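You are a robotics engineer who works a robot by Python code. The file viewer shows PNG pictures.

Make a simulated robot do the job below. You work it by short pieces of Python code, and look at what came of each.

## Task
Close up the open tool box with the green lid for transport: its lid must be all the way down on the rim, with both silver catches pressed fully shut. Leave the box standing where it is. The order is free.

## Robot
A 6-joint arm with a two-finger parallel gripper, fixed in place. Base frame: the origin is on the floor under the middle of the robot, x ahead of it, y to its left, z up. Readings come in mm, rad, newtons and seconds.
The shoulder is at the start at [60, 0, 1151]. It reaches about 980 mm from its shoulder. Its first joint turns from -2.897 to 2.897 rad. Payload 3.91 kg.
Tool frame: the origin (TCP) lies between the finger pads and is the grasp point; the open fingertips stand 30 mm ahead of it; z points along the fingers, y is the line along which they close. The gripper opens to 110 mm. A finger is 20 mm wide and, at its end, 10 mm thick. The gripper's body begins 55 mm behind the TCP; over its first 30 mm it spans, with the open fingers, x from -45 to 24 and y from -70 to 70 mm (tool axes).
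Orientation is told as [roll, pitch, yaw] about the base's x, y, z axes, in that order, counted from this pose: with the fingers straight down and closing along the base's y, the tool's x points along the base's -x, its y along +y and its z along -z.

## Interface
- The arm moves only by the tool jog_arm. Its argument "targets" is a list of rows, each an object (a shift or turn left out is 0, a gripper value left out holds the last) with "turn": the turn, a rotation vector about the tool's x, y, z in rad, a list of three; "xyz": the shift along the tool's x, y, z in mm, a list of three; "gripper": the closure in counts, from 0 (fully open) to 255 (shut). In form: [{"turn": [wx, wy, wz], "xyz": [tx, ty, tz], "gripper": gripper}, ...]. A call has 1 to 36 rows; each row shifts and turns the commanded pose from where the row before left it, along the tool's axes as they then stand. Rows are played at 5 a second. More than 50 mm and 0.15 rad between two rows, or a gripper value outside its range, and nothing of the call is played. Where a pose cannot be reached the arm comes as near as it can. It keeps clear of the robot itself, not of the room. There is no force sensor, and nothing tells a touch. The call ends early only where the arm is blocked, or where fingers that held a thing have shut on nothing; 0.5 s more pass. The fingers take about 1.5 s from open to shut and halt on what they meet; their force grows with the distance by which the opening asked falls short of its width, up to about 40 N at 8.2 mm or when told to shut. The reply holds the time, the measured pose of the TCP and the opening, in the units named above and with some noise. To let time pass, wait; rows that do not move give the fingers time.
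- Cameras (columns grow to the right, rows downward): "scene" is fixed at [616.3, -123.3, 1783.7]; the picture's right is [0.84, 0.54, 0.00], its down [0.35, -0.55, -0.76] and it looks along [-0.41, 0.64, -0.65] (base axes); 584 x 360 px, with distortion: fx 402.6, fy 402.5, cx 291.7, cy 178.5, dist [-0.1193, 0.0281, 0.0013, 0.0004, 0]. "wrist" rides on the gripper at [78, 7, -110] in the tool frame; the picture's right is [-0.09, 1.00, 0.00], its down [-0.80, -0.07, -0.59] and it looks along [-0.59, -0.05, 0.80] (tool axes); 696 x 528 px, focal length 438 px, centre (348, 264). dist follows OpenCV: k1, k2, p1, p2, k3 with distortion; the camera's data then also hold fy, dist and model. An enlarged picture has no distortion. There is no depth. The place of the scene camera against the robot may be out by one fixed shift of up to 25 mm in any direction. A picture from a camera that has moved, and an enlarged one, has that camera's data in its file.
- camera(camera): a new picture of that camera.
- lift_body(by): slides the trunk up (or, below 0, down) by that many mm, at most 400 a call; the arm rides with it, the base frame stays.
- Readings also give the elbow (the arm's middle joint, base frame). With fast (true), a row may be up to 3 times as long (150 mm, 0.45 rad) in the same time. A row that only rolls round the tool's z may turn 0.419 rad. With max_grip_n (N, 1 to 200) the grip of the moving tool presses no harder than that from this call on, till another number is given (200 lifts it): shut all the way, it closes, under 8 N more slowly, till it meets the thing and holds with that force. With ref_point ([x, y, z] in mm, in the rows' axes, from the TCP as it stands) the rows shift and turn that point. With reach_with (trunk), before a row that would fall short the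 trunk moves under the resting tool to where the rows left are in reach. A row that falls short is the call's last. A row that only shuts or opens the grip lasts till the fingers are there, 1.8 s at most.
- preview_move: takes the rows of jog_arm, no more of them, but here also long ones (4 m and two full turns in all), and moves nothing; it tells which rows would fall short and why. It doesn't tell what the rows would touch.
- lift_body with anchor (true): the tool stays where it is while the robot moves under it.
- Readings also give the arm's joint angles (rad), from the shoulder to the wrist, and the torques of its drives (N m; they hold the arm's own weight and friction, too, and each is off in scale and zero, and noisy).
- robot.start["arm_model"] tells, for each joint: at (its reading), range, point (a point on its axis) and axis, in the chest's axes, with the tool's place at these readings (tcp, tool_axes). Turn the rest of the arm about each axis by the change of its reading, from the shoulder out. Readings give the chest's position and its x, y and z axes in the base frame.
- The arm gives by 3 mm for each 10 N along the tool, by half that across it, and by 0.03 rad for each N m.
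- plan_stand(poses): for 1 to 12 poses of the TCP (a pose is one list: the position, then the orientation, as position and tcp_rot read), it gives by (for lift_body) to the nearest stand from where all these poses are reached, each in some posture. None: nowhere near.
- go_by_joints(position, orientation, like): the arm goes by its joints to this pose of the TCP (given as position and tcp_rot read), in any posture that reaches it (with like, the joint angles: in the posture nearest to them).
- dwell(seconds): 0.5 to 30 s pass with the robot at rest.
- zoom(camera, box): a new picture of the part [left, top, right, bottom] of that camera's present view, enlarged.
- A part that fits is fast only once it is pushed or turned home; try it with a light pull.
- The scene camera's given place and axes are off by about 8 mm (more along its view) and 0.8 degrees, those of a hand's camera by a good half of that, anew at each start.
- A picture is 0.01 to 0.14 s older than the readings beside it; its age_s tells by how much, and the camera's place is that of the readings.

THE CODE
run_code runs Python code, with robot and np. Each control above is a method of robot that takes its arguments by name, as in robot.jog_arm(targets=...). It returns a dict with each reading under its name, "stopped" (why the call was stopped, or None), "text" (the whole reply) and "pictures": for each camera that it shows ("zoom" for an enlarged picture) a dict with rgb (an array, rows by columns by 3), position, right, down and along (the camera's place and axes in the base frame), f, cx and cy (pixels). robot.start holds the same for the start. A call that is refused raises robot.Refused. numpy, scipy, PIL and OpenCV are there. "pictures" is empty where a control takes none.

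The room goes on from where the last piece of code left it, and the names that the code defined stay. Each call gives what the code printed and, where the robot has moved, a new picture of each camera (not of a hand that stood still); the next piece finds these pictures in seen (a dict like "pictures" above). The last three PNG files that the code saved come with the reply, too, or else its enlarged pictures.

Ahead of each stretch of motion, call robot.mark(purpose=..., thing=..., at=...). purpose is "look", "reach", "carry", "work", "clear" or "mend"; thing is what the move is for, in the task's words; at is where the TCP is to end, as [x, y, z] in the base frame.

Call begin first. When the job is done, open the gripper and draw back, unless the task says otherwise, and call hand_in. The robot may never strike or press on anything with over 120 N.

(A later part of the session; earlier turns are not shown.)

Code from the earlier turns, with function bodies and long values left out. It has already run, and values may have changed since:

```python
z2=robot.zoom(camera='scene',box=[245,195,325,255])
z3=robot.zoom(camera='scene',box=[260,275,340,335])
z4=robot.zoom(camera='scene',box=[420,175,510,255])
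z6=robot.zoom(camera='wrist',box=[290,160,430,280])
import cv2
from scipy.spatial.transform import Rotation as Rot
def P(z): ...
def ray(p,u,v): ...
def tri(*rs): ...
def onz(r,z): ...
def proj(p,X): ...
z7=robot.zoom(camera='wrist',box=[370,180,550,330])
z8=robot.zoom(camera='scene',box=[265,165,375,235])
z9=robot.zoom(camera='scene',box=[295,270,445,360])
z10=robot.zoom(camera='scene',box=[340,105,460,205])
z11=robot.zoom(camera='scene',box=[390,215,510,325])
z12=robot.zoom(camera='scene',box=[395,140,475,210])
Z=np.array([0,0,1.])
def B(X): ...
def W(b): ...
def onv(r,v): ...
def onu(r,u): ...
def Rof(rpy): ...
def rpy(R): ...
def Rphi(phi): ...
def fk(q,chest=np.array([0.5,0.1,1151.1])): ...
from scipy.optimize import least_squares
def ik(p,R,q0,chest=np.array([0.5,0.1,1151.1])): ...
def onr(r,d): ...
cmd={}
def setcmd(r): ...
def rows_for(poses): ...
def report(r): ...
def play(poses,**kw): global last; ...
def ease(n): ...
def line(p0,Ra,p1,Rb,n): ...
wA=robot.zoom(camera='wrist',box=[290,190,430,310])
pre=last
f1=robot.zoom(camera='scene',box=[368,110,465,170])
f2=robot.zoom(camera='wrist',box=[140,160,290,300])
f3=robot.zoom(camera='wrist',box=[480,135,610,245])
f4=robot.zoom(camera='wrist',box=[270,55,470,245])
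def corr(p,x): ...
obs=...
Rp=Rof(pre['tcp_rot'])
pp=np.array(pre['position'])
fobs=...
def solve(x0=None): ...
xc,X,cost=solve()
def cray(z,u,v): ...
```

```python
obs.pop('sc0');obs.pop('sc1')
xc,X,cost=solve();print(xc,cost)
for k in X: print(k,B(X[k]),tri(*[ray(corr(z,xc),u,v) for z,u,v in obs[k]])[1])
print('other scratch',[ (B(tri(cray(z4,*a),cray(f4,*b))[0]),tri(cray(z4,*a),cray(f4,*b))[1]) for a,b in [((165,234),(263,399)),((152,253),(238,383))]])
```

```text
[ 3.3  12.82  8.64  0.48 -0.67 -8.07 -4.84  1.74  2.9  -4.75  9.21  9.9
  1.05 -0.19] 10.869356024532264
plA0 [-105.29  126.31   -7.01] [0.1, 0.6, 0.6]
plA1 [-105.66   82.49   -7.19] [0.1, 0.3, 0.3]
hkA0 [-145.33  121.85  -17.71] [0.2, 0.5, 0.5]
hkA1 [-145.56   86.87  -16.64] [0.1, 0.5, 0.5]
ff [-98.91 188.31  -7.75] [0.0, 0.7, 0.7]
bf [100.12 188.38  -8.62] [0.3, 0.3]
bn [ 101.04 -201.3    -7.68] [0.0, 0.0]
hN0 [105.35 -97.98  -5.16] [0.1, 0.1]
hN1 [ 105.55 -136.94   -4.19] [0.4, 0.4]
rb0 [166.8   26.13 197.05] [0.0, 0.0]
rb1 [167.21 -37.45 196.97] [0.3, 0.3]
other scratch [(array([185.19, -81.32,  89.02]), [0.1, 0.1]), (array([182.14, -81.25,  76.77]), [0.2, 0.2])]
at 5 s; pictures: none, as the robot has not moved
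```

```python
obs['sc0']=[(z4,165,234),(f4,263,399)];obs['sc1']=[(z4,152,253),(f4,238,383)]
xc,X,cost=solve();print(xc,cost)
zr=np.mean([X[k][2] for k in ('ff','bf','bn')])
X['fn']=onz(cray(z9,77,256),zr)
C=np.mean([X[k] for k in ('ff','bf','bn','fn')],0)
vv=X['ff']-X['fn']+X['bf']-X['bn'];ang=np.arctan2(-vv[0],vv[1]);print(C,np.degrees(ang))
U=np.array([np.cos(ang),np.sin(ang),0]);V=np.array([-np.sin(ang),np.cos(ang),0])
for k in X: print(k,B(X[k]))
def edge(a,b):
    # a line along V from one point on it in each of two pictures
    A=[];c=[]
    for o,d in (a,b):
        o=B(o);d=np.array([d@U,d@Z]);n=np.array([d[1],-d[0]]);A.append(n);c.append(n@o[[0,2]])
    return np.linalg.solve(A,c)
print('lid rim edge',edge(cray(z12,250,180),cray(f4,280,260)),'lid top edge',edge(cray(z12,341,170),cray(f4,512,260)))
print('lid rim near front',B(onv(cray(z11,362,80),-195)))
print('lid top near front',B(onv(cray(z11,427,82),-195)))
print('lid rim near back',B(onv(cray(z11,192,304),-195)))
print('lid top near back',B(onv(cray(z11,256,297),-195)))
print('lid rim far front',B(onv(cray(z10,232,37),195)))
print('lid top far front',B(onv(cray(z10,292,49),195)))
print('plB',B(onu(cray(z3,279,82),-106.5)),B(onu(cray(z3,309,195),-106.5)))
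print('catch B pin',B(onv(cray(z3,283,226),-129)), 'hook top',B(onv(cray(z3,193,221),-129)),B(onv(cray(z3,182,223),-129)),'hook bottom',B(onv(cray(z3,178,243),-129)))
print('catch A pin',B(onv(cray(wA,317,334),129)), 'hook',B(onv(cray(wA,211,292),129)),B(onv(cray(wA,199,289),129)),B(onv(cray(wA,193,257),129)),'tab',B(onv(cray(wA,173,241),125)))
```

```text
[ 2.87 12.74  8.48  0.32 -0.18 -8.16 -4.84  1.73  2.86 -4.8   9.13  9.85
  1.07 -0.19] 10.935252835501469
[ 396.98  410.98 1081.9 ] 44.91966924340939
plA0 [-106.18  133.71    1.03]
plA1 [-106.72   89.89    0.86]
hkA0 [-146.24  129.41   -9.68]
hkA1 [-146.61   94.43   -8.59]
ff [-99.54 195.7    0.26]
bf [ 99.54 195.02  -0.6 ]
bn [  98.87 -194.7     0.34]
hN0 [103.58 -91.37   2.86]
hN1 [ 103.63 -130.34    3.83]
rb0 [165.52  32.56 205.13]
rb1 [165.68 -31.03 205.05]
sc0 [183.51 -75.    97.06]
sc1 [180.46 -74.93  84.81]
fn [ -98.87 -196.01    0.  ]
lid rim edge [157.88 200.59] lid top edge [211.05 180.99]
lid rim near front [ 155.64 -195.    204.32]
lid top near front [ 197.1  -195.    192.69]
lid rim near back [ 108.45 -195.      9.42]
lid top near back [ 152.81 -195.      1.86]
lid rim far front [159.76 195.   200.23]
lid top far front [204.65 195.   185.45]
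plB [-106.5   -90.29    1.53] [-106.5  -134.47    1.82]
catch B pin [-113.55 -129.    -23.7 ] hook top [-144.31 -129.     -9.8 ] [-148.01 -129.     -9.73] hook bottom [-149.51 -129.    -21.6 ]
catch A pin [-110.58  129.    -24.36] hook [-143.68  129.    -12.87] [-147.22  129.    -10.95] [-149.43  129.    -22.1 ] tab [-152.76  125.    -30.33]
at 5 s; pictures: none, as the robot has not moved
```

```python
Hh=np.array([104.5,0.])
def lidpt(th,r,n):
    a=np.radians(th);return Hh+r*np.array([-np.cos(a),np.sin(a)])+n*np.array([np.sin(a),np.cos(a)])
def axes(phi):
    a=np.radians(phi);return np.array([np.sin(a),-np.cos(a)]),np.array([np.cos(a),np.sin(a)])
def pose2(t,v,phi,w=None): return (W([t[0],v,t[1]]),Rphi(phi),w)
d,y=axes(15)
t=lidpt(104.9,207.6,52)+(8-34)*y+(22-30)*d
g=pose2(t,0,15);print(t)
robot.mark(purpose='reach',thing='green lid of the tool box',at=g[0].tolist())
poses=[(p,R,110+(68-110)*e) for (p,R),e in zip(line(cmd['p'],cmd['R'],g[0],g[1],9),np.arange(1,10)/9)]
play(poses)
s2=robot.zoom(camera='scene',box=[380,100,500,220])
```

```text
[180.95 188.25]
t 7.1 stop None tcp(box) [182.18   0.4  190.1 ] phi 15.3 w 68.0 err [1.23 0.4  1.85] roterr [-0.005, 0.001, -0.001]
 q [-0.866, 0.792, 0.0, 0.511, -0.021, 1.571, 1.648] tau [0.35, -25.36, 0.43, -7.16, 0.07, -0.33, 0.02] chest [-0.3, 0.2, 1081.7]
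at 7 s; pictures: scene, wrist, 032_zoom.png
```

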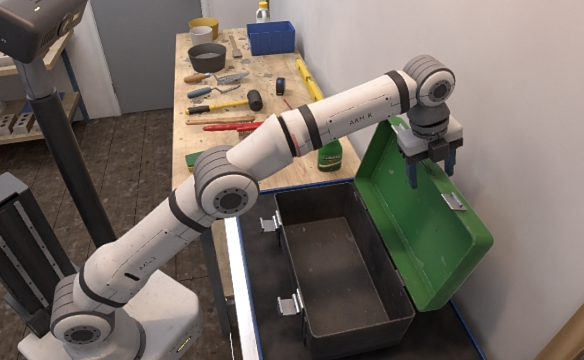

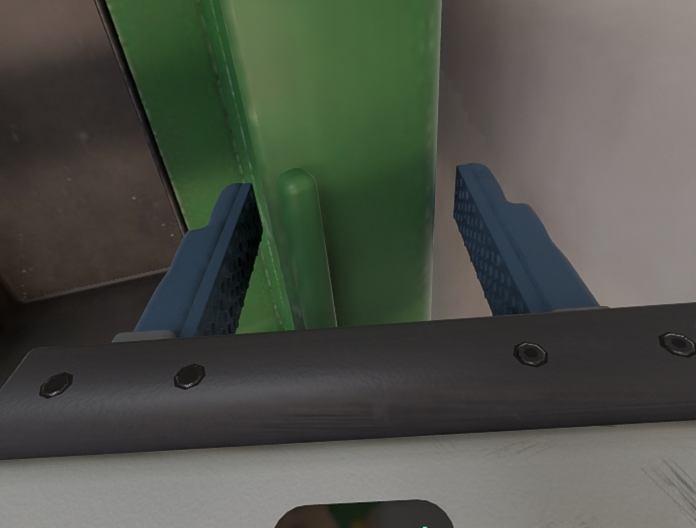

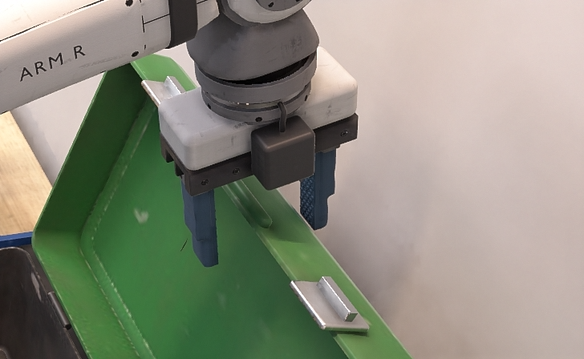

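```python
w2=seen['wrist']
print('rim',edge(cray(z12,250,180),cray(w2,249,100)),'top',edge(cray(z12,341,170),cray(w2,438,100)),edge(cray(f4,512,260),cray(w2,438,100)))
print('rib',B(tri(cray(z12,201,74),cray(f4,322,87),cray(w2,297,185))[0]), 'rib dia',37/438.4*np.linalg.norm(X['rb0']-w2['position']))
DEP=53
def phi_of(th): return np.interp(th,[0,15,45,70,105],[40,39,32,22,15])
def w_of(th): return np.interp(th,[0,10,25,45,65,105],[102,92,80,70,62,62])
def arc_tcp(th):
    phi=phi_of(th);w=w_of(th);d,y=axes(phi)
    tb=lidpt(th,207.6,DEP)-w/2*y+(np.interp(th,[70,105],[18,20])-30)*d      # rear finger pushes the lid's top edge
    Lf=np.interp(th,[0,15,45,70],[6,14,24,24])
    rib=lidpt(th,213.9,6.3)-4.6*y;Q=lidpt(th,207.6,0)
    tf=rib+min(0,(Q-rib)@y)*y+w/2*y+(Lf-30)*d                                # front finger carries the rib
    k=np.clip((78-th)/20,0,1);k=k*k*(3-2*k)
    return tb*(1-k)+tf*k,phi,w
for th in (105,95,85,75,65,55,45,35,25,15,5,0):
    t,phi,w=arc_tcp(th);d,y=axes(phi);a=np.radians(th)
    tipb=t+30*d+w/2*y-Hh;tipf=t+30*d-w/2*y
    print(th,t,round(phi,1),round(w,1),'rear tip r,n',np.array([tipb@[-np.cos(a),np.sin(a)],tipb@[np.sin(a),np.cos(a)]]),'front tip',tipf)
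```

```text
rim [159.63 198.33] top [209.51 182.8 ] [206.51 188.95]
rib [165.89  33.39 204.17] rib dia 8.645141214234423
105 [176.89 188.44] 15.0 62.0 rear tip r,n [190.28  63.  ] front tip [154.71 151.44]
95 [142.66 203.24] 17.0 62.0 rear tip r,n [189.59  60.28] front tip [121.78 165.48]
85 [106.27 211.87] 19.0 62.0 rear tip r,n [189.3   57.56] front tip [ 86.72 173.41]
75 [ 69.23 214.58] 21.0 62.0 rear tip r,n [189.8   55.44] front tip [ 51.04 175.46]
65 [ 37.66 211.2 ] 24.0 62.0 rear tip r,n [189.12  59.15] front tip [ 21.54 171.18]
55 [  8.45 197.05] 28.0 66.0 rear tip r,n [182.7   63.44] front tip [ -6.6  155.06]
45 [-19.8  176.84] 32.0 70.0 rear tip r,n [175.83  64.51] front tip [-33.58 132.85]
35 [-45.2  154.11] 34.3 75.0 rear tip r,n [169.72  64.88] front tip [-59.25 108.19]
25 [-65.87 127.41] 36.7 80.0 rear tip r,n [162.86  64.44] front tip [-80.04  79.46]
15 [-79.93  98.68] 39.0 88.0 rear tip r,n [153.55  65.54] front tip [-95.25  47.67]
5 [-87.86  69.36] 39.7 97.0 rear tip r,n [142.09  65.09] front tip [-106.05   15.31]
0 [-89.28  54.51] 40.0 102.0 rear tip r,n [135.43  64.31] front tip [-109.07   -1.25]
at 7 s; pictures: none, as the robot has not moved
```

```python
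ths=104.9+(40-104.9)*ease(24)
off=B(cmd['p'])[[0,2]]-arc_tcp(104.9)[0]
poses=[]
for i,th in enumerate(ths):
    t,phi,w=arc_tcp(th);poses.append(pose2(t+off*max(0,1-(i+1)/4),0,phi,w))
robot.mark(purpose='work',thing='green lid of the tool box',at=poses[-1][0].tolist())
play(poses)
s3=robot.zoom(camera='scene',box=[245,110,465,360])
```

```text
t 12.1 stop None tcp(box) [-32.07  -1.17 166.1 ] phi 33.1 w 72.2 err [ 0.94 -1.17  0.05] roterr [0.001, 0.001, -0.004]
 q [-0.92, -0.042, 0.0, 1.883, -0.11, 0.73, 1.765] tau [0.64, -10.79, 0.31, -8.85, -0.1, -0.86, -0.01] chest [-0.5, 0.2, 1081.7]
at 12 s; pictures: scene, wrist, 035_zoom.png
```

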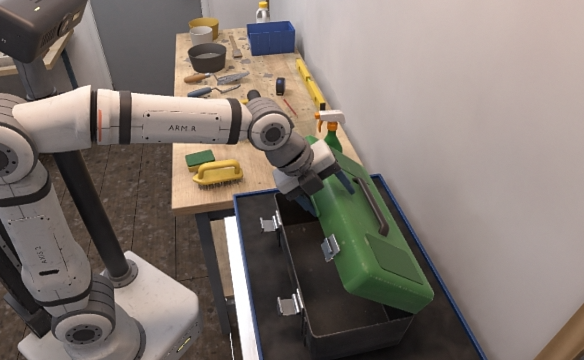

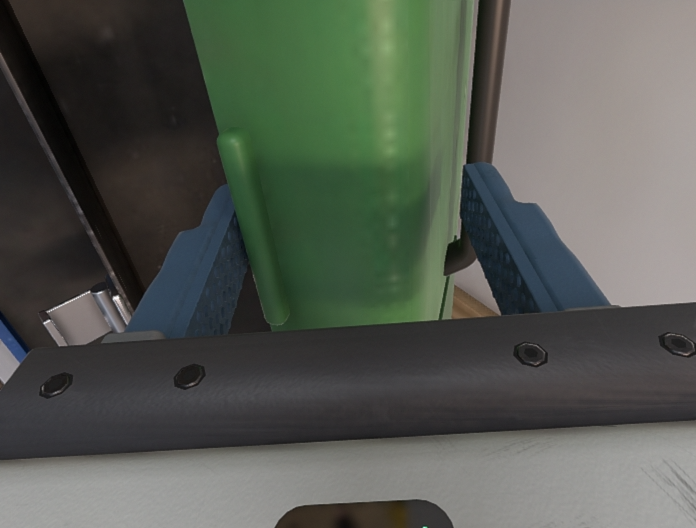

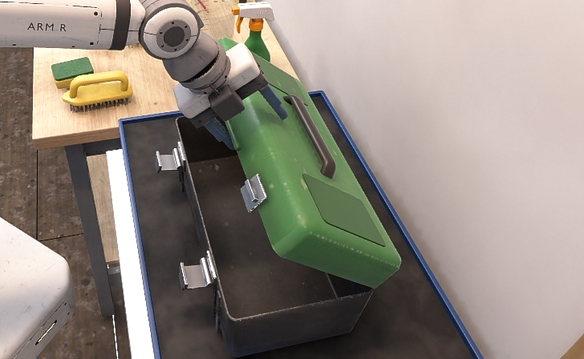

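```python
w3=seen['wrist'];mid=last
s4=robot.zoom(camera='scene',box=[315,215,445,320])
s5=robot.zoom(camera='scene',box=[290,160,410,250])
w4=robot.zoom(camera='wrist',box=[380,150,560,330])
```

```text
at 12 s; pictures: 037_zoom.png, 038_zoom.png, 039_zoom.png
```

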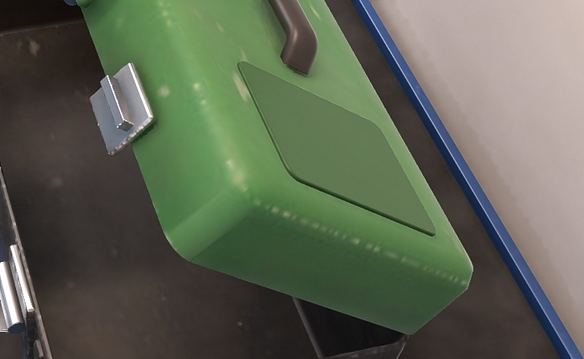

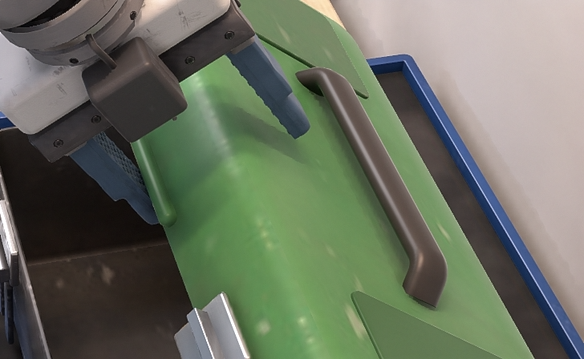

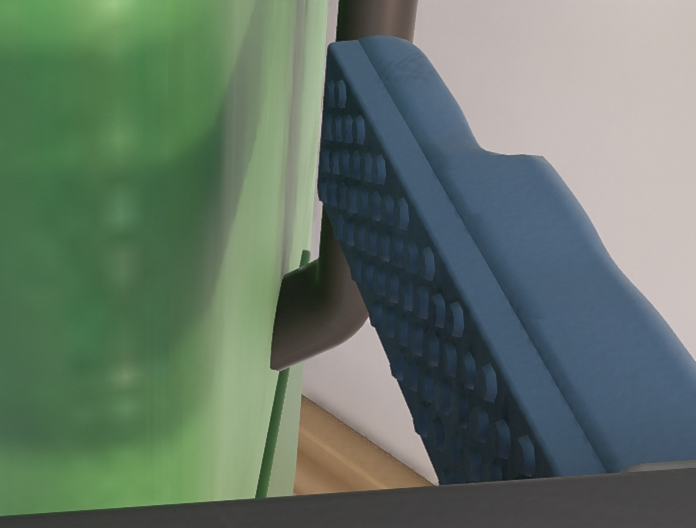

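```python
Xr,e=tri(cray(s5,169,216),cray(w3,277,315));b=B(Xr);print('rib',b,e)
thn=np.degrees(np.arctan2(b[2],Hh[0]-b[0])-np.arctan2(6.3,213.9));print('theta',thn,'radius',np.hypot(b[2],Hh[0]-b[0]))
def L(X,th):
    b=B(X);a=np.radians(th);q=b[[0,2]]-Hh;return np.array([q@[-np.cos(a),np.sin(a)],b[1],q@[np.sin(a),np.cos(a)]])
h=edge(cray(s5,380,170),cray(w4,378,15));print('handle axis',L(W([h[0],0,h[1]]),thn))
Xh,e=tri(cray(s5,421,294),cray(w4,277,325));print('handle foot',L(Xh,thn),e)
print('camera',L(corr(w3,xc)['position'],thn))
o,dd=cray(w4,326,15);print([L(o+dd*k,thn) for k in (180,220,260,300)])
print('rim corner fn now',B(onz(cray(s3,229,319),C[2])))
print('keeper',[L(onv(cray(s4,*p),v),thn) for p,v in (((111,154),-134),((153,119),-134),((124,125),-129),((119,128),-129))])
```

```text
rib [-54.57 -30.85 142.45] [1.2, 1.2]
theta 40.15701379994579 radius 213.52918557612747
handle axis [107.51   0.    69.08]
handle foot [107.37 -78.44  56.76] [1.1, 1.1]
camera [315.06  75.07  70.5 ]
[array([149.88,   3.94,  62.8 ]), array([113.18, -11.86,  61.09]), array([ 76.47, -27.66,  59.38]), array([ 39.77, -43.47,  57.67])]
rim corner fn now [-102.81 -194.21    0.  ]
keeper [array([ 218.59, -134.  ,   -7.57]), array([ 217.66, -134.  ,   23.21]), array([ 222.98, -129.  ,    8.97]), array([ 223.78, -129.  ,    6.  ])]
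at 12 s; pictures: none, as the robot has not moved
```

```python
def phi_of(th): return np.interp(th,[0,15,40],[43,40,33.17])
def w_of(th): return np.interp(th,[0,10,25,35,40],[104,98,87,79,72.5])
ths=40+(-0.8-40)*ease(18)
poses=[]
for th in ths:
    t,phi,w=arc_tcp(th);poses.append(pose2(t,0,phi,w))
robot.mark(purpose='work',thing='green lid of the tool box',at=poses[-1][0].tolist())
print(robot.preview_move(targets=rows_for(poses))['text'])
play(poses)
low=last
s6=robot.zoom(camera='scene',box=[245,180,445,360])
s7=robot.zoom(camera='scene',box=[260,270,350,340])
```

```text
every row is in reach
t 16.2 stop None tcp(box) [-90.62  -1.4   54.3 ] phi 43.0 w 104.5 err [ 0.55 -1.4   1.11] roterr [0.0, 0.003, -0.004]
 q [-0.956, -0.126, 0.0, 2.356, -0.6, 0.204, 2.286] tau [0.1, -7.76, 0.39, -7.32, 0.09, -0.48, -0.01] chest [-0.4, 0.3, 1081.7]
at 16 s; pictures: scene, wrist, 042_zoom.png, 043_zoom.png
```

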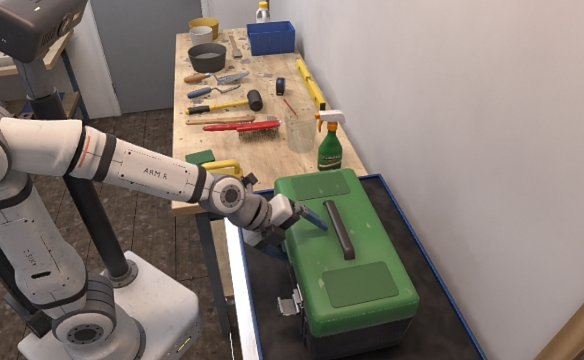

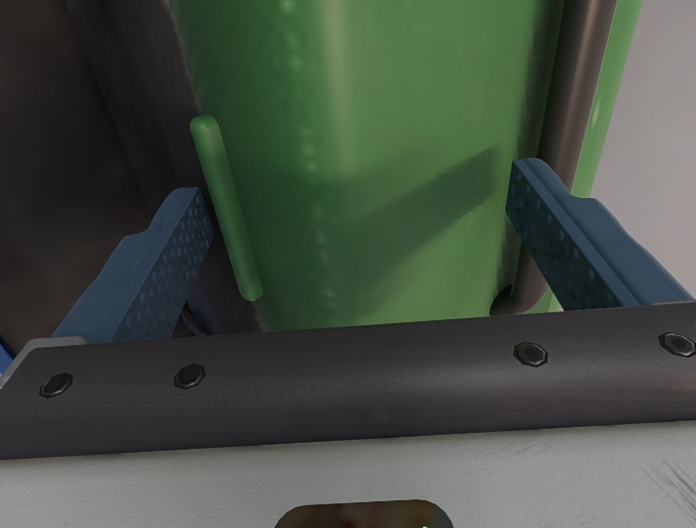

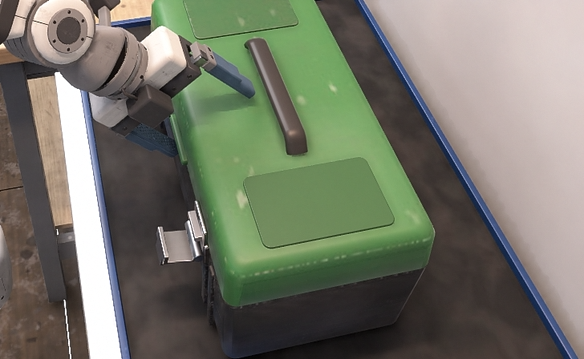

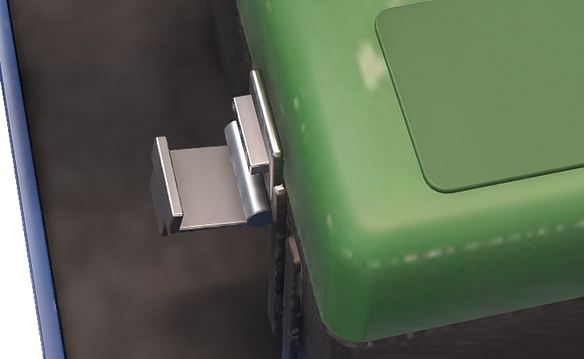

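```python
w5=seen['wrist']
w6=robot.zoom(camera='wrist',box=[130,40,290,170])
s8=robot.zoom(camera='scene',box=[272,284,316,322])
s9=robot.zoom(camera='scene',box=[300,295,425,360])
print('rib',B(onv(cray(w5,204,127),33)),B(onv(cray(w5,251,291),-31)))
```

```text
rib [-107.48   33.      2.18] [-109.02  -31.      5.37]
at 16 s; pictures: 045_zoom.png, 046_zoom.png, 047_zoom.png
```

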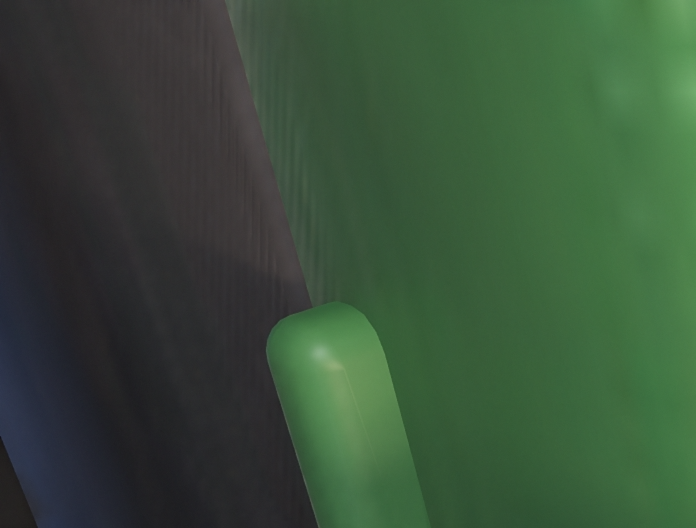

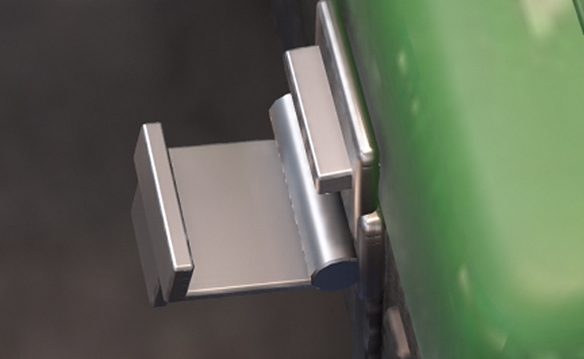

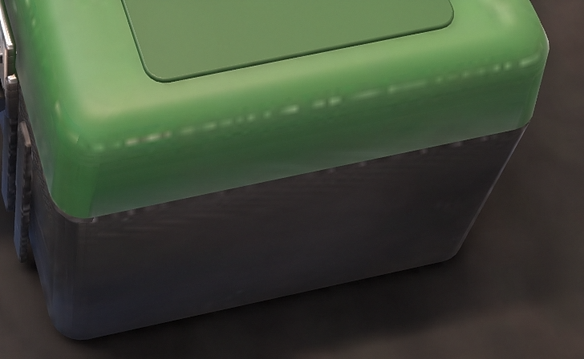

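```python
print('lid rim corner',B(onz(cray(s9,80,218),C[2])),'box foot now',B(onv(cray(s9,80,339),-195)),'before',B(onv(cray(z9,85,357),-195)))
for n,p,v in [('pin',(334,275),-130),('hook top out',(175,269),-130),('hook top in',(193,267),-130),('plate end bottom',(168,302),-130),('plate top at hook',(187,291),-130),('plate top at pin',(310,279),-130),('tab bottom out',(152,306),-125),('ledge top out',(318,179),-128),('ledge top in',(351,175),-128),('ledge bottom out',(318,192),-128),('base plate top',(370,219),-134.4),('keeper top',(366,154),-134.4)]:
    print(n,B(onv(cray(s8,*p),v)))
print('far ends',B(onz(cray(s8,143,124),C[2]-9)),B(onz(cray(s8,286,51),C[2]+9)))
print('A tab',[B(tri(cray(z6,*a),cray(wA,*b))[0]) for a,b in [((185,228),(173,241)),((133,283),(115,303))]])
print('A tab near',tri(cray(z6,133,283),cray(wA,115,303),cray(z2,151,227))[1],B(tri(cray(z6,133,283),cray(wA,115,303),cray(z2,151,227))[0]))
print('A pin',edge(cray(wA,265,385),cray(z2,236,170)))
```

```text
lid rim corner [ -94.49 -197.62    0.  ] box foot now [ -88.05 -195.   -114.59] before [ -89.   -195.   -113.93]
pin [-113.65 -130.    -22.16]
hook top out [-147.82 -130.     -7.82]
hook top in [-144.01 -130.     -8.38]
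plate end bottom [-149.45 -130.    -20.12]
plate top at hook [-145.36 -130.    -17.25]
plate top at pin [-118.87 -130.    -21.9 ]
tab bottom out [-152.06 -125.    -29.19]
ledge top out [-117.19 -128.     12.6 ]
ledge top in [-110.19 -128.     11.75]
ledge bottom out [-117.12 -128.      7.72]
base plate top [-107.51 -134.4     4.5 ]
keeper top [-108.94 -134.4    29.01]
far ends [-147.83  -94.13   -9.  ] [-116.54  -94.44    9.  ]
A tab [array([-148.68,  118.75,  -41.29]), array([-152.71,  101.19,  -30.18])]
A tab near [0.6, 0.1, 0.7] [-151.77  100.28  -31.78]
A pin [-114.96  -15.1 ]
at 16 s; pictures: none, as the robot has not moved
```

```python
def dist_rect(p,lo,hi):
    return np.linalg.norm(np.maximum(0,np.maximum(np.array(lo)-p,p-np.array(hi))))
OB=[([-104,-200,-120],[104,200,45]),([-92,-200,0],[92,200,57]),([-70,-200,0],[70,200,61]),([-12,-90,0],[12,90,80]),([-114,-36,1],[-100,36,11])]
for sg in (-1,1):
    a,b=sorted((sg*89,sg*135));OB+=[([-118,a,-35],[-100,b,29]),([-152,a,-32],[-100,b,-7])]
def clear(p,R,w):
    pts=[p+R@np.array([x,sg*(w/2+yy),z]) for x in (-10,10) for sg in (-1,1) for yy,z in ((0,30),(10,30),(0,15),(0,0),(15,0),(0,-30),(16,-30))]+[p+R@np.array([x,y,-55]) for x in (-45,24) for y in (-70,70)]
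    return min(dist_rect(B(q),*o) for q in pts for o in OB)
def bez(ps,e):
    ps=[np.array(p,float) for p in ps]
    while len(ps)>1: ps=[a+(b-a)*e for a,b in zip(ps,ps[1:])]
    return ps[0]
PH=33;d,y=axes(PH)
tipH=np.array([-171,34.]);tH=tipH-30*d
b0=B(cmd['p']);n=12;poses=[]
for i,e in enumerate(ease(n)):
    b=bez([b0,b0+[-50,-5,25],[tH[0]+5,-85,tH[1]+25],[tH[0],-112,tH[1]]],e)
    w=np.interp(i,[3,11],[104,0])
    poses.append((W(b),Rphi(43+(PH-43)*e),w));print(b,round(w),round(clear(*poses[-1]),1),round(clear(poses[-1][0],poses[-1][1],104),1))
print(robot.preview_move(targets=rows_for(poses))['text'])
q,e=ik(W([tH[0],-112,tH[1]-80]),Rphi(PH),np.array([-.6,-.2,0,2.4,.2,.4,1.2]),np.array([0,0,1001.]));print(q,e)
```

```text
[-94.11  -0.38  54.65] 104 3.7 3.7
[-102.12   -2.29   58.43] 104 6.4 6.4
[-113.86   -7.35   63.47] 104 14.4 14.4
[-127.8   -16.78   68.59] 104 18.5 18.5
[-142.39  -30.67   72.69] 91 21.2 25.1
[-156.13  -47.75   74.93] 78 23.6 26.7
[-167.8   -65.85   74.86] 65 30.6 29.7
[-176.63  -82.54   72.57] 52 35.4 32.0
[-182.45  -95.95   68.66] 39 39.2 31.5
[-185.64 -105.18   64.21] 26 39.3 30.4
[-187.   -110.35   60.6 ] 13 41.8 28.5
[-187.34 -112.     59.16] 0 44.9 27.3
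every row is in reach
[-0.53 -0.35  0.    2.45  0.29  0.49  1.1 ] 5.921757104844418e-13
at 16 s; pictures: scene, wrist
```

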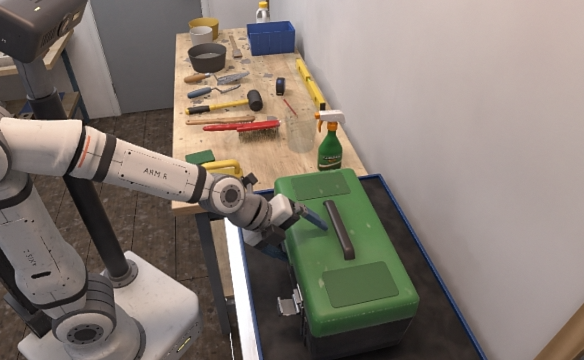

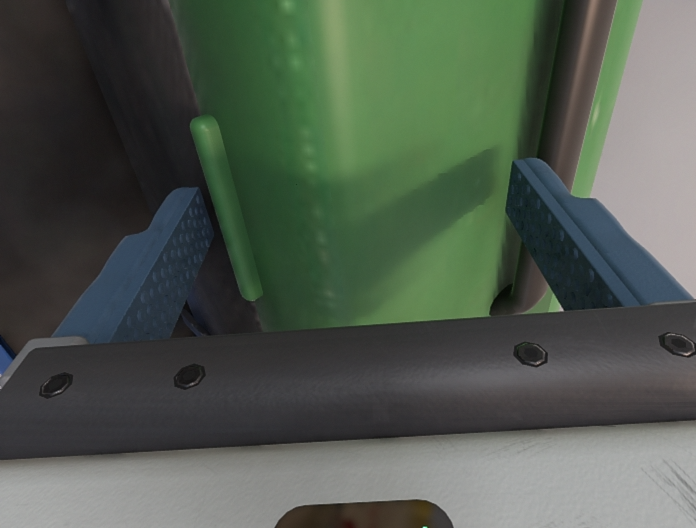

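```python
robot.mark(purpose='reach',thing='near silver catch',at=W([tH[0],-112,tH[1]-80]).tolist())
play(poses)
if last['stopped'] is None and last['gripper_width']<6:
    r=robot.lift_body(by=-80);cmd['p']=cmd['p']-80*Z;report(r);last=r
c1=robot.zoom(camera='scene',box=[245,265,345,340])
c2=robot.zoom(camera='wrist',box=[280,100,520,330])
```

```text
t 19.1 stop None tcp(box) [-186.84 -112.48   59.1 ] phi 33.3 w 0.0 err [ 0.5  -0.48 -0.06] roterr [-0.005, 0.002, -0.001]
 q [-0.527, -0.346, 0.0, 2.456, 0.311, 0.489, 1.077] tau [-0.1, -2.47, 0.4, -7.97, 0.25, -0.57, 0.01] chest [-0.6, 0.2, 1081.7]
t 20.7 stop None tcp(box) [-186.49 -112.26  -20.2 ] phi 33.3 w 0.0 err [ 0.85 -0.26  0.64] roterr [-0.005, 0.002, -0.001]
 q [-0.525, -0.344, 0.0, 2.452, 0.311, 0.489, 1.077] tau [0.1, -2.76, 0.26, -7.45, 0.34, -0.58, -0.01] chest [0.6, 0.4, 1001.2]
at 21 s; pictures: scene, wrist, 052_zoom.png, 053_zoom.png
```

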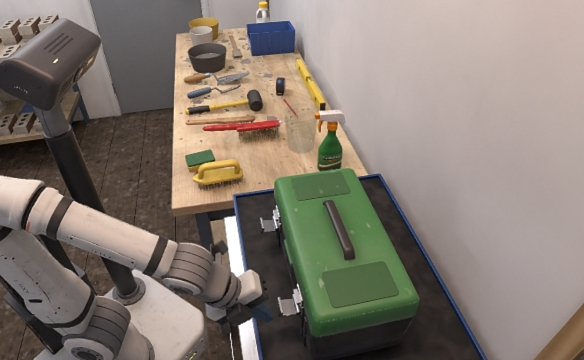

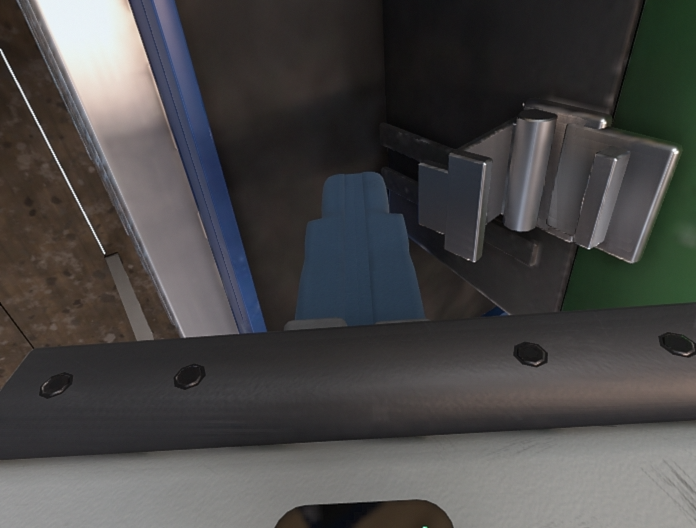

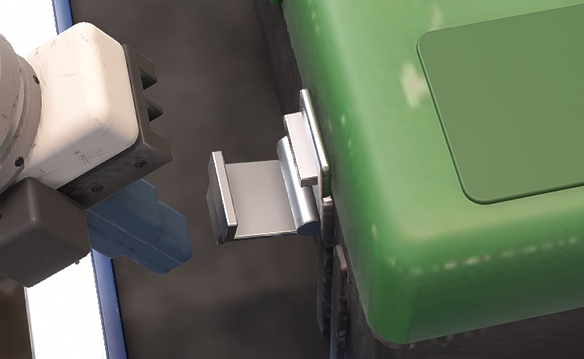

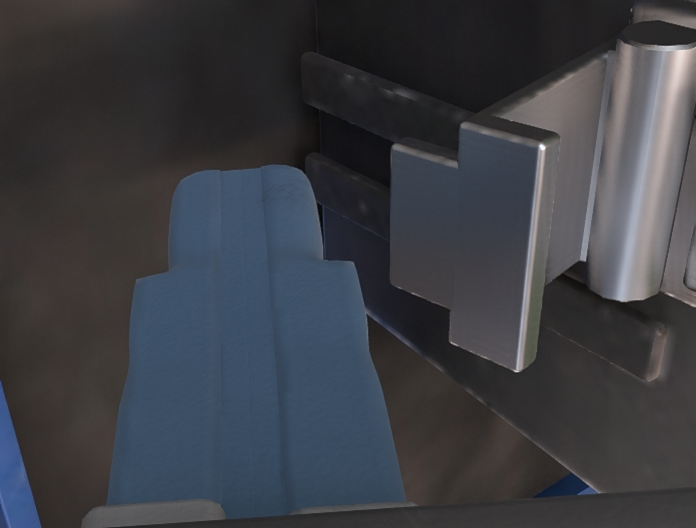

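```python
w7=seen['wrist'];atB=last
c3=robot.zoom(camera='wrist',box=[470,85,696,280])
for n,a,b in [('hook top out far',(c2,543,146),(s8,143,125)),('hook top out near',(c2,520,370),(s8,175,269)),('hook top in far',(c2,559,136),(s8,160,124)),('plate end bottom near',(c2,450,344),(s8,168,302)),('tab bottom near',(c2,391,285),(s8,152,306)),('ledge top out far',(w7,615,157),(s8,286,52)),('ledge top out near',(w7,589,248),(s8,318,179)),('keeper top far',(w7,675,151),(s8,320,3)),('keeper top near',(w7,634,262),(s8,366,154))]:
    Xp,e=tri(cray(*a),cray(*b));print(n,B(Xp),e)
print('pin',edge(cray(c2,640,170),cray(s8,334,275)))
print('tab far',B(onu(cray(c2,392,146),-151.5)))
R=Rof(atB['tcp_rot']);p=np.array(atB['position'])
def tool_on_x(r,x):
    o,dd=r;o=R.T@(o-p);dd=R.T@dd;return o+dd*(x-o[0])/dd[0]
for px in [(240,168),(262,166),(292,166),(308,178),(318,210),(325,259),(355,262),(369,345),(405,500),(170,265)]: print(px,tool_on_x(cray(c2,*px),10))
```

```text
hook top out far [-147.43  -93.74   -9.22] [0.6, 0.6]
hook top out near [-147.36 -128.97   -9.1 ] [0.4, 0.4]
hook top in far [-143.71  -93.78   -9.93] [0.6, 0.6]
plate end bottom near [-149.35 -129.43  -21.11] [0.0, 0.0]
tab bottom near [-151.63 -123.03  -32.48] [0.1, 0.1]
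ledge top out far [-116.43  -95.34   11.27] [0.8, 0.8]
ledge top out near [-116.64 -126.92   11.64] [0.6, 0.6]
keeper top far [-108.63  -92.55   22.71] [0.8, 0.8]
keeper top near [-107.76 -130.47   22.87] [0.2, 0.2]
pin [-114.44  -16.88]
tab far [-151.5   -99.39  -32.48]
(240, 168) [10.    0.24 32.64]
(262, 166) [10.    3.55 32.66]
(292, 166) [10.    8.   31.74]
(308, 178) [10.   10.05 27.25]
(318, 210) [10.   10.67 17.12]
(325, 259) [10.   10.46  3.8 ]
(355, 262) [10.   14.1   2.44]
(369, 345) [ 10.    13.63 -15.69]
(405, 500) [ 10.    13.87 -40.45]
(170, 265) [10.   -9.36  5.58]
at 21 s; pictures: 055_zoom.png
```

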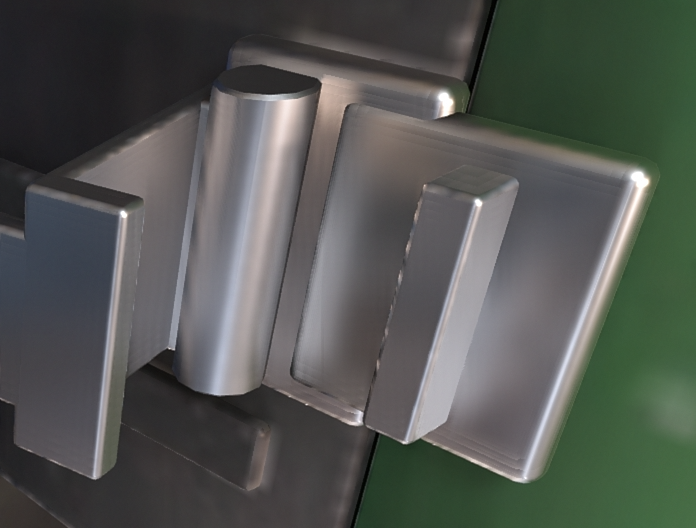

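```python
print('pin far',B(onv(cray(c3,267,82),-93.3)))
PIN=np.array([-113.7,-22.])
def cpt(al,r,l):
    a=np.radians(al);return PIN+r*np.array([-np.cos(a),np.sin(a)])+l*np.array([np.sin(a),np.cos(a)])
def catch_tcp(al,over=0,phi=PH):
    d,y=axes(phi);ks=[cpt(al,35.6,-17),cpt(al,32.6,-17)]
    ky=min(k@y for k in ks);kd=(ks[0]+ks[1])@d/2
    return (ky-10.2+over)*y+(kd-np.interp(al,[10,60,90],[17,20,17]))*d
def resample(pts,n):
    pts=np.array(pts);sl=np.r_[0,np.cumsum(np.linalg.norm(np.diff(pts,axis=0),axis=1))]
    return np.stack([np.interp(ease(n)*sl[-1],sl,pts[:,i]) for i in range(pts.shape[1])],1)
t0=B(cmd['p'])[[0,2]]
pts=[bez([t0,t0+[9,-1],catch_tcp(12)],e) for e in np.linspace(0,1,6)]+[catch_tcp(a) for a in np.linspace(14,82,30)]
pts=resample(pts,14);print(pts)
poses=[pose2(t,-111.5,PH) for t in pts]
robot.mark(purpose='work',thing='near silver catch',at=poses[-1][0].tolist())
ref=robot.zoom(camera='scene',box=[320,250,430,345])
play(poses)
def boxshift():
    z=robot.zoom(camera='scene',box=[320,250,430,345])
    a=cv2.cvtColor(P(ref)['rgb'],cv2.COLOR_RGB2GRAY).astype(np.float32);b=cv2.cvtColor(P(z)['rgb'],cv2.COLOR_RGB2GRAY).astype(np.float32)
    a=a[:,90:];b=b[:,90:]
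    M=np.eye(2,3,dtype=np.float32);cc,M=cv2.findTransformECC(a,b,M,cv2.MOTION_TRANSLATION)
    print('box shift mm',M[:,2]*770/P(z)['f'],cc)
boxshift()
c4=robot.zoom(camera='scene',box=[260,270,340,330])
c5=robot.zoom(camera='wrist',box=[300,80,560,300])
```

```text
pin far [-104.64  -93.3   -23.35]
[[-186.38  -20.95]
 [-183.68  -21.27]
 [-179.54  -21.8 ]
 [-174.26  -22.55]
 [-169.65  -22.1 ]
 [-170.67  -15.4 ]
 [-170.65   -8.32]
 [-169.51   -1.34]
 [-167.4     5.11]
 [-164.6    10.63]
 [-160.71   14.27]
 [-157.29   16.66]
 [-154.93   17.99]
 [-154.06   18.43]]
t 23.7 stop None tcp(box) [-154.39 -111.79   17.7 ] phi 33.3 w 0.0 err [-0.33 -0.29 -0.73] roterr [-0.005, 0.002, -0.001]
 q [-0.56, -0.3, 0.0, 2.307, 0.23, 0.579, 1.187] tau [-0.24, -4.07, 0.38, -7.99, 0.18, -0.5, 0.07] chest [0.5, 0.3, 1001.2]
box shift mm [ 0.66 -0.92] 0.9875495344750979
at 24 s; pictures: scene, wrist, 058_zoom.png, 059_zoom.png, 060_zoom.png
```

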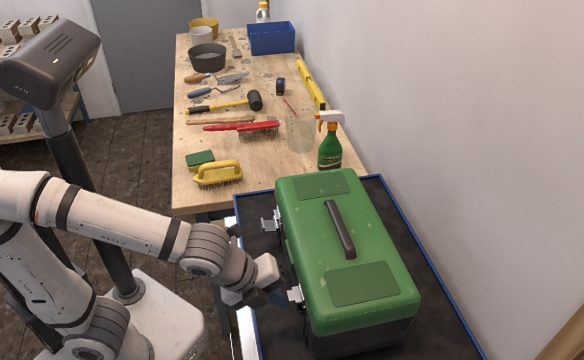

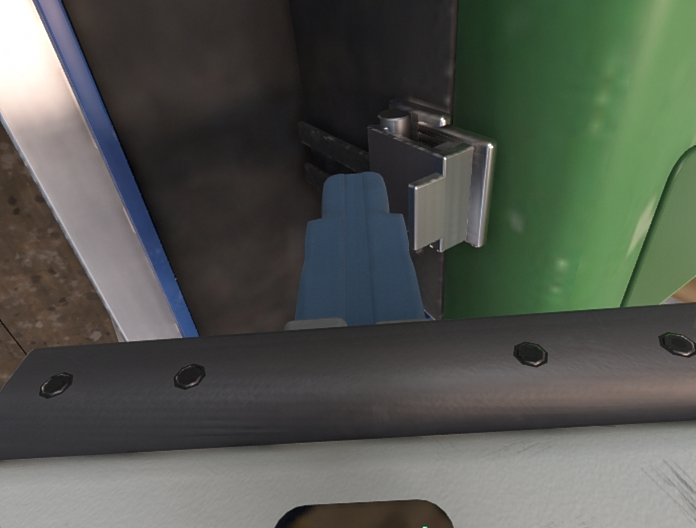

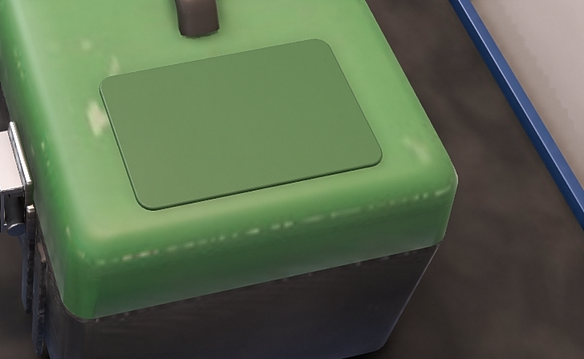

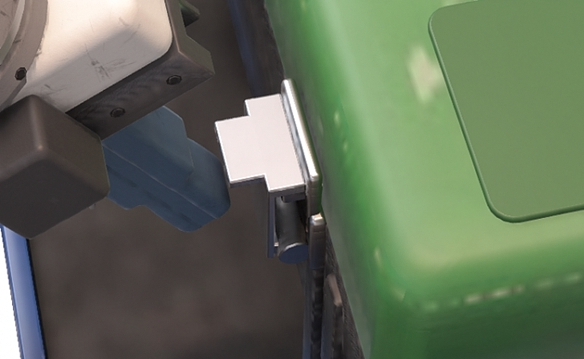

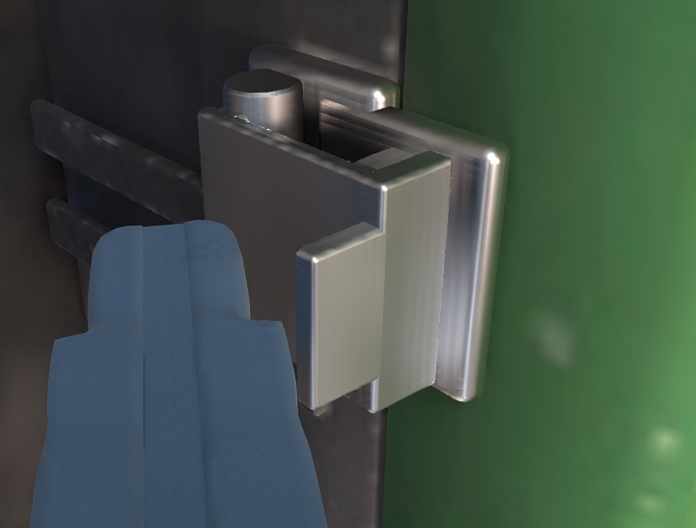

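```python
pt={}
for n,a,b in [('tab out far',(c5,315,258),(c4,216,122)),('tab out near',(c5,315,408),(c4,230,181)),('plate top far',(c5,385,186),(c4,246,100)),('plate top near',(c5,374,411),(c4,269,190)),('hook tip far',(c5,451,160),(c4,280,94)),('hook tip near',(c5,436,384),(c4,304,184)),('keeper top far',(c5,497,155),(c4,286,81)),('keeper top near',(c5,468,399),(c4,313,177))]:
    Xp,e=tri(cray(*a),cray(*b));pt[n]=B(Xp);print(n,B(Xp),e)
vf=pt['plate top far'][1]
a=B(onv(cray(c5,201,113),vf));b=B(onv(cray(c5,385,186),vf));c=B(onv(cray(c5,451,160),vf));print(a,b,c,'plate angle',np.degrees(np.arctan2(b[2]-a[2],a[0]-b[0])))
for sd in ('far','near'):
    q=pt['hook tip '+sd]-pt['tab out '+sd];print('top tilt',np.degrees(np.arctan2(q[2],q[0])))
R=Rof(last['tcp_rot']);p=np.array(last['position'])
print('tab in tool',R.T@(W(pt['tab out far']-[0,0,3])-p),R.T@(W(pt['tab out near']-[0,0,3])-p))
```

```text
tab out far [-130.45  -99.57   16.09] [0.3, 0.3]
tab out near [-130.72 -122.7    16.71] [0.4, 0.4]
plate top far [-118.81  -93.35   16.24] [0.2, 0.2]
plate top near [-119.08 -128.61   16.71] [0.5, 0.5]
hook tip far [-107.03  -93.37   16.33] [0.0, 0.0]
hook tip near [-107.24 -128.95   17.33] [0.1, 0.1]
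keeper top far [-104.61  -92.08   21.6 ] [0.2, 0.2]
keeper top near [-104.86 -130.19   22.08] [0.4, 0.4]
[-119.4   -93.35  -23.83] [-119.09  -93.35   16.31] [-107.14  -93.35   16.39] plate angle 90.44828505593853
top tilt 0.5947728652865505
top tilt 1.4933469369591477
tab in tool [12.18 17.49 17.02] [-10.96  17.58  16.3 ]
at 24 s; pictures: none, as the robot has not moved
```

```python
d,y=axes(PH);t0=B(cmd['p'])[[0,2]];tP=t0+8.0*y+2*d;print(tP)
poses=[pose2(t0+(tP-t0)*e,-111.5,PH) for e in ease(4)]
robot.mark(purpose='work',thing='near silver catch',at=poses[-1][0].tolist())
play(poses);boxshift()
c6=robot.zoom(camera='scene',box=[245,195,325,255])
c5b=robot.zoom(camera='wrist',box=[300,80,560,300])
c4b=robot.zoom(camera='scene',box=[260,270,340,330])
```

```text
[-146.26   21.11]
t 24.8 stop None tcp(box) [-146.11 -112.42   21.  ] phi 33.1 w 0.0 err [ 0.15 -0.92 -0.11] roterr [-0.002, 0.005, -0.002]
 q [-0.567, -0.281, 0.0, 2.285, 0.222, 0.583, 1.201] tau [-1.25, -4.65, 0.38, -9.64, 0.57, -1.05, 0.01] chest [0.6, 0.0, 1001.1]
box shift mm [ 0.65 -0.95] 0.9870150520847852
at 25 s; pictures: scene, wrist, 064_zoom.png, 065_zoom.png, 066_zoom.png
```

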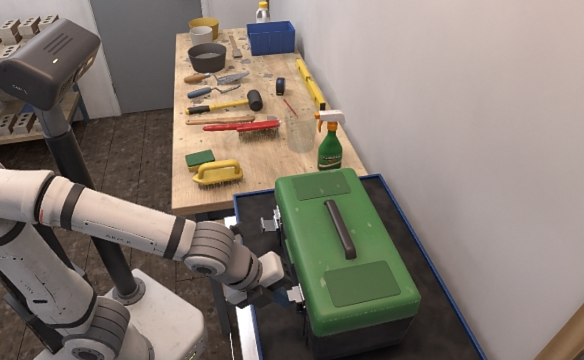

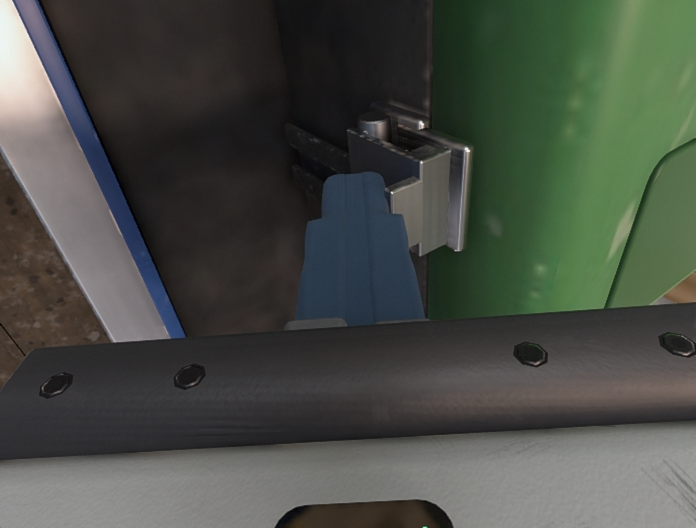

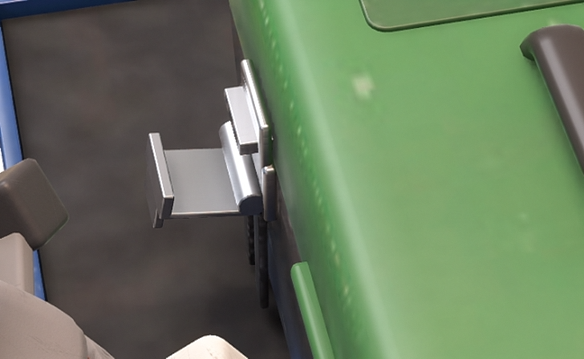

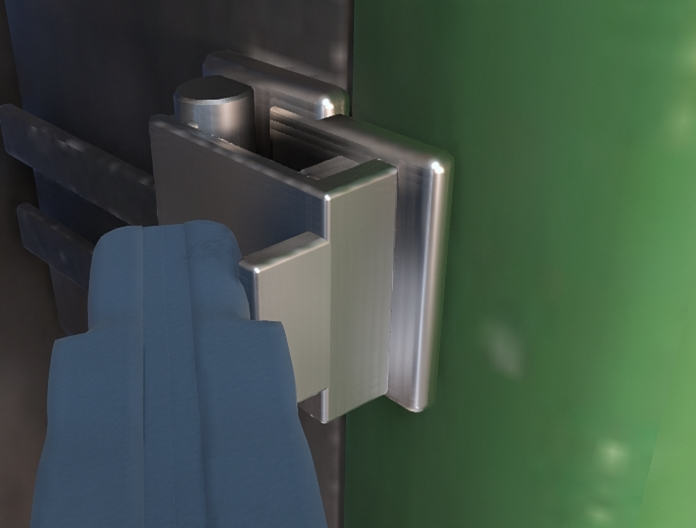

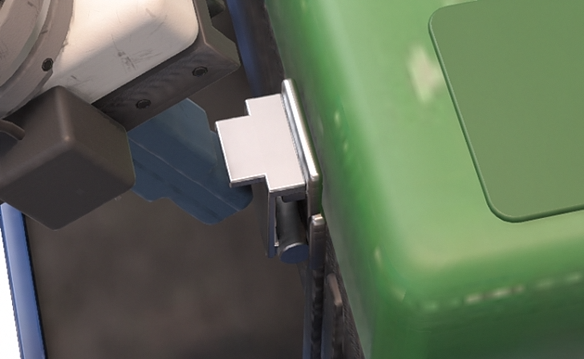

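```python
b0=B(cmd['p']);bE=np.array([-185,112.5,-21])
poses=[(W(bez([b0,b0+[-35,0,-15],bE+[-10,-70,0],bE],e)),Rphi(PH)) for e in ease(13)]
OB[6]=([-131,-135,-25],[-100,-89,17])
print([round(clear(p,R,0),1) for p,R in poses])
pv=robot.preview_move(targets=rows_for(poses));print(pv['text'])
if 'every row is in reach' in pv['text'] and min(clear(p,R,0) for p,R in poses[3:])>6:
    robot.mark(purpose='reach',thing='far silver catch',at=poses[-1][0].tolist())
    play(poses)
    a1=robot.zoom(camera='scene',box=[245,195,325,255])
    a2=robot.zoom(camera='wrist',box=[280,100,520,330])
```

```text
[np.float64(0.0), np.float64(0.0), np.float64(3.6), np.float64(11.0), np.float64(20.4), np.float64(44.5), np.float64(54.3), np.float64(55.7), np.float64(27.1), np.float64(13.2), np.float64(13.0), np.float64(12.3), np.float64(12.0)]
every row is in reach
t 27.6 stop None tcp(box) [-183.91  112.25  -19.4 ] phi 33.2 w 0.0 err [ 1.09 -0.25  1.6 ] roterr [-0.003, 0.003, -0.001]
 q [-1.403, -0.215, 0.0, 2.353, -0.597, 0.597, 2.618] tau [0.51, -5.73, 0.36, -7.61, -0.16, -0.32, 0.0] chest [0.5, 0.4, 1001.2]
at 28 s; pictures: scene, wrist, 070_zoom.png, 071_zoom.png
```

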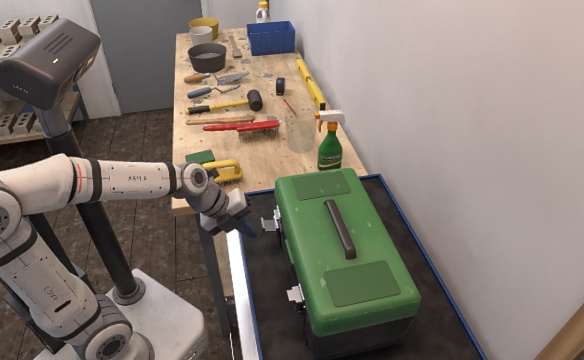

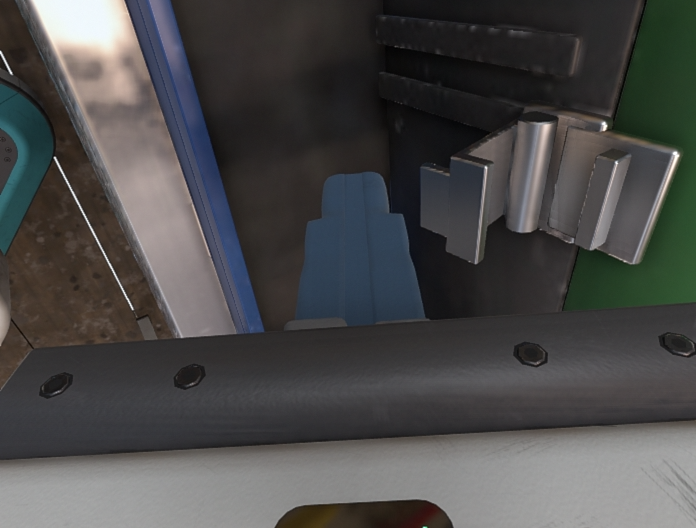

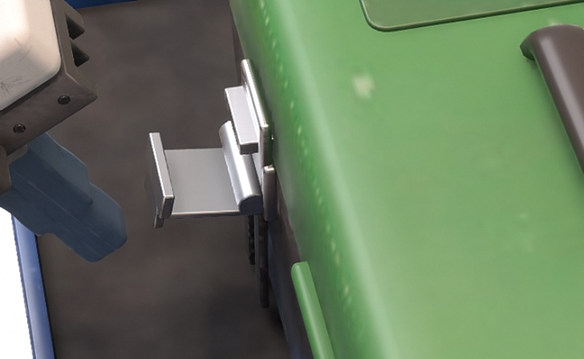

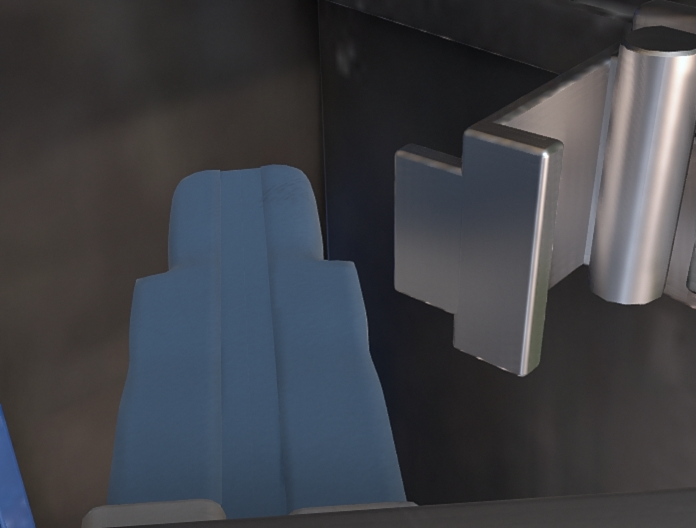

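```python
o=np.array([2.3,0.5]);t0=B(cmd['p'])[[0,2]]
pts=[bez([t0,t0+[9,-1],catch_tcp(12)+o],e) for e in np.linspace(0,1,6)]+[catch_tcp(a)+o for a in np.linspace(14,82,30)]+[tP+o]
poses=[pose2(t,112.5,PH) for t in resample(pts,16)]
robot.mark(purpose='work',thing='far silver catch',at=poses[-1][0].tolist())
play(poses);boxshift()
a3=robot.zoom(camera='scene',box=[245,195,325,255])
a4=robot.zoom(camera='wrist',box=[300,80,560,300])
```

```text
t 31.1 stop None tcp(box) [-145.3   111.31   21.6 ] phi 33.2 w 0.0 err [-1.33 -1.19 -0.01] roterr [-0.003, 0.003, -0.001]
 q [-1.326, -0.176, 0.0, 2.197, -0.471, 0.665, 2.417] tau [-0.55, -6.18, 0.32, -8.96, -0.37, -0.81, 0.05] chest [0.3, 0.1, 1001.2]
box shift mm [ 0.78 -0.72] 0.9790313243185171
at 31 s; pictures: scene, wrist, 074_zoom.png, 075_zoom.png, 076_zoom.png
```

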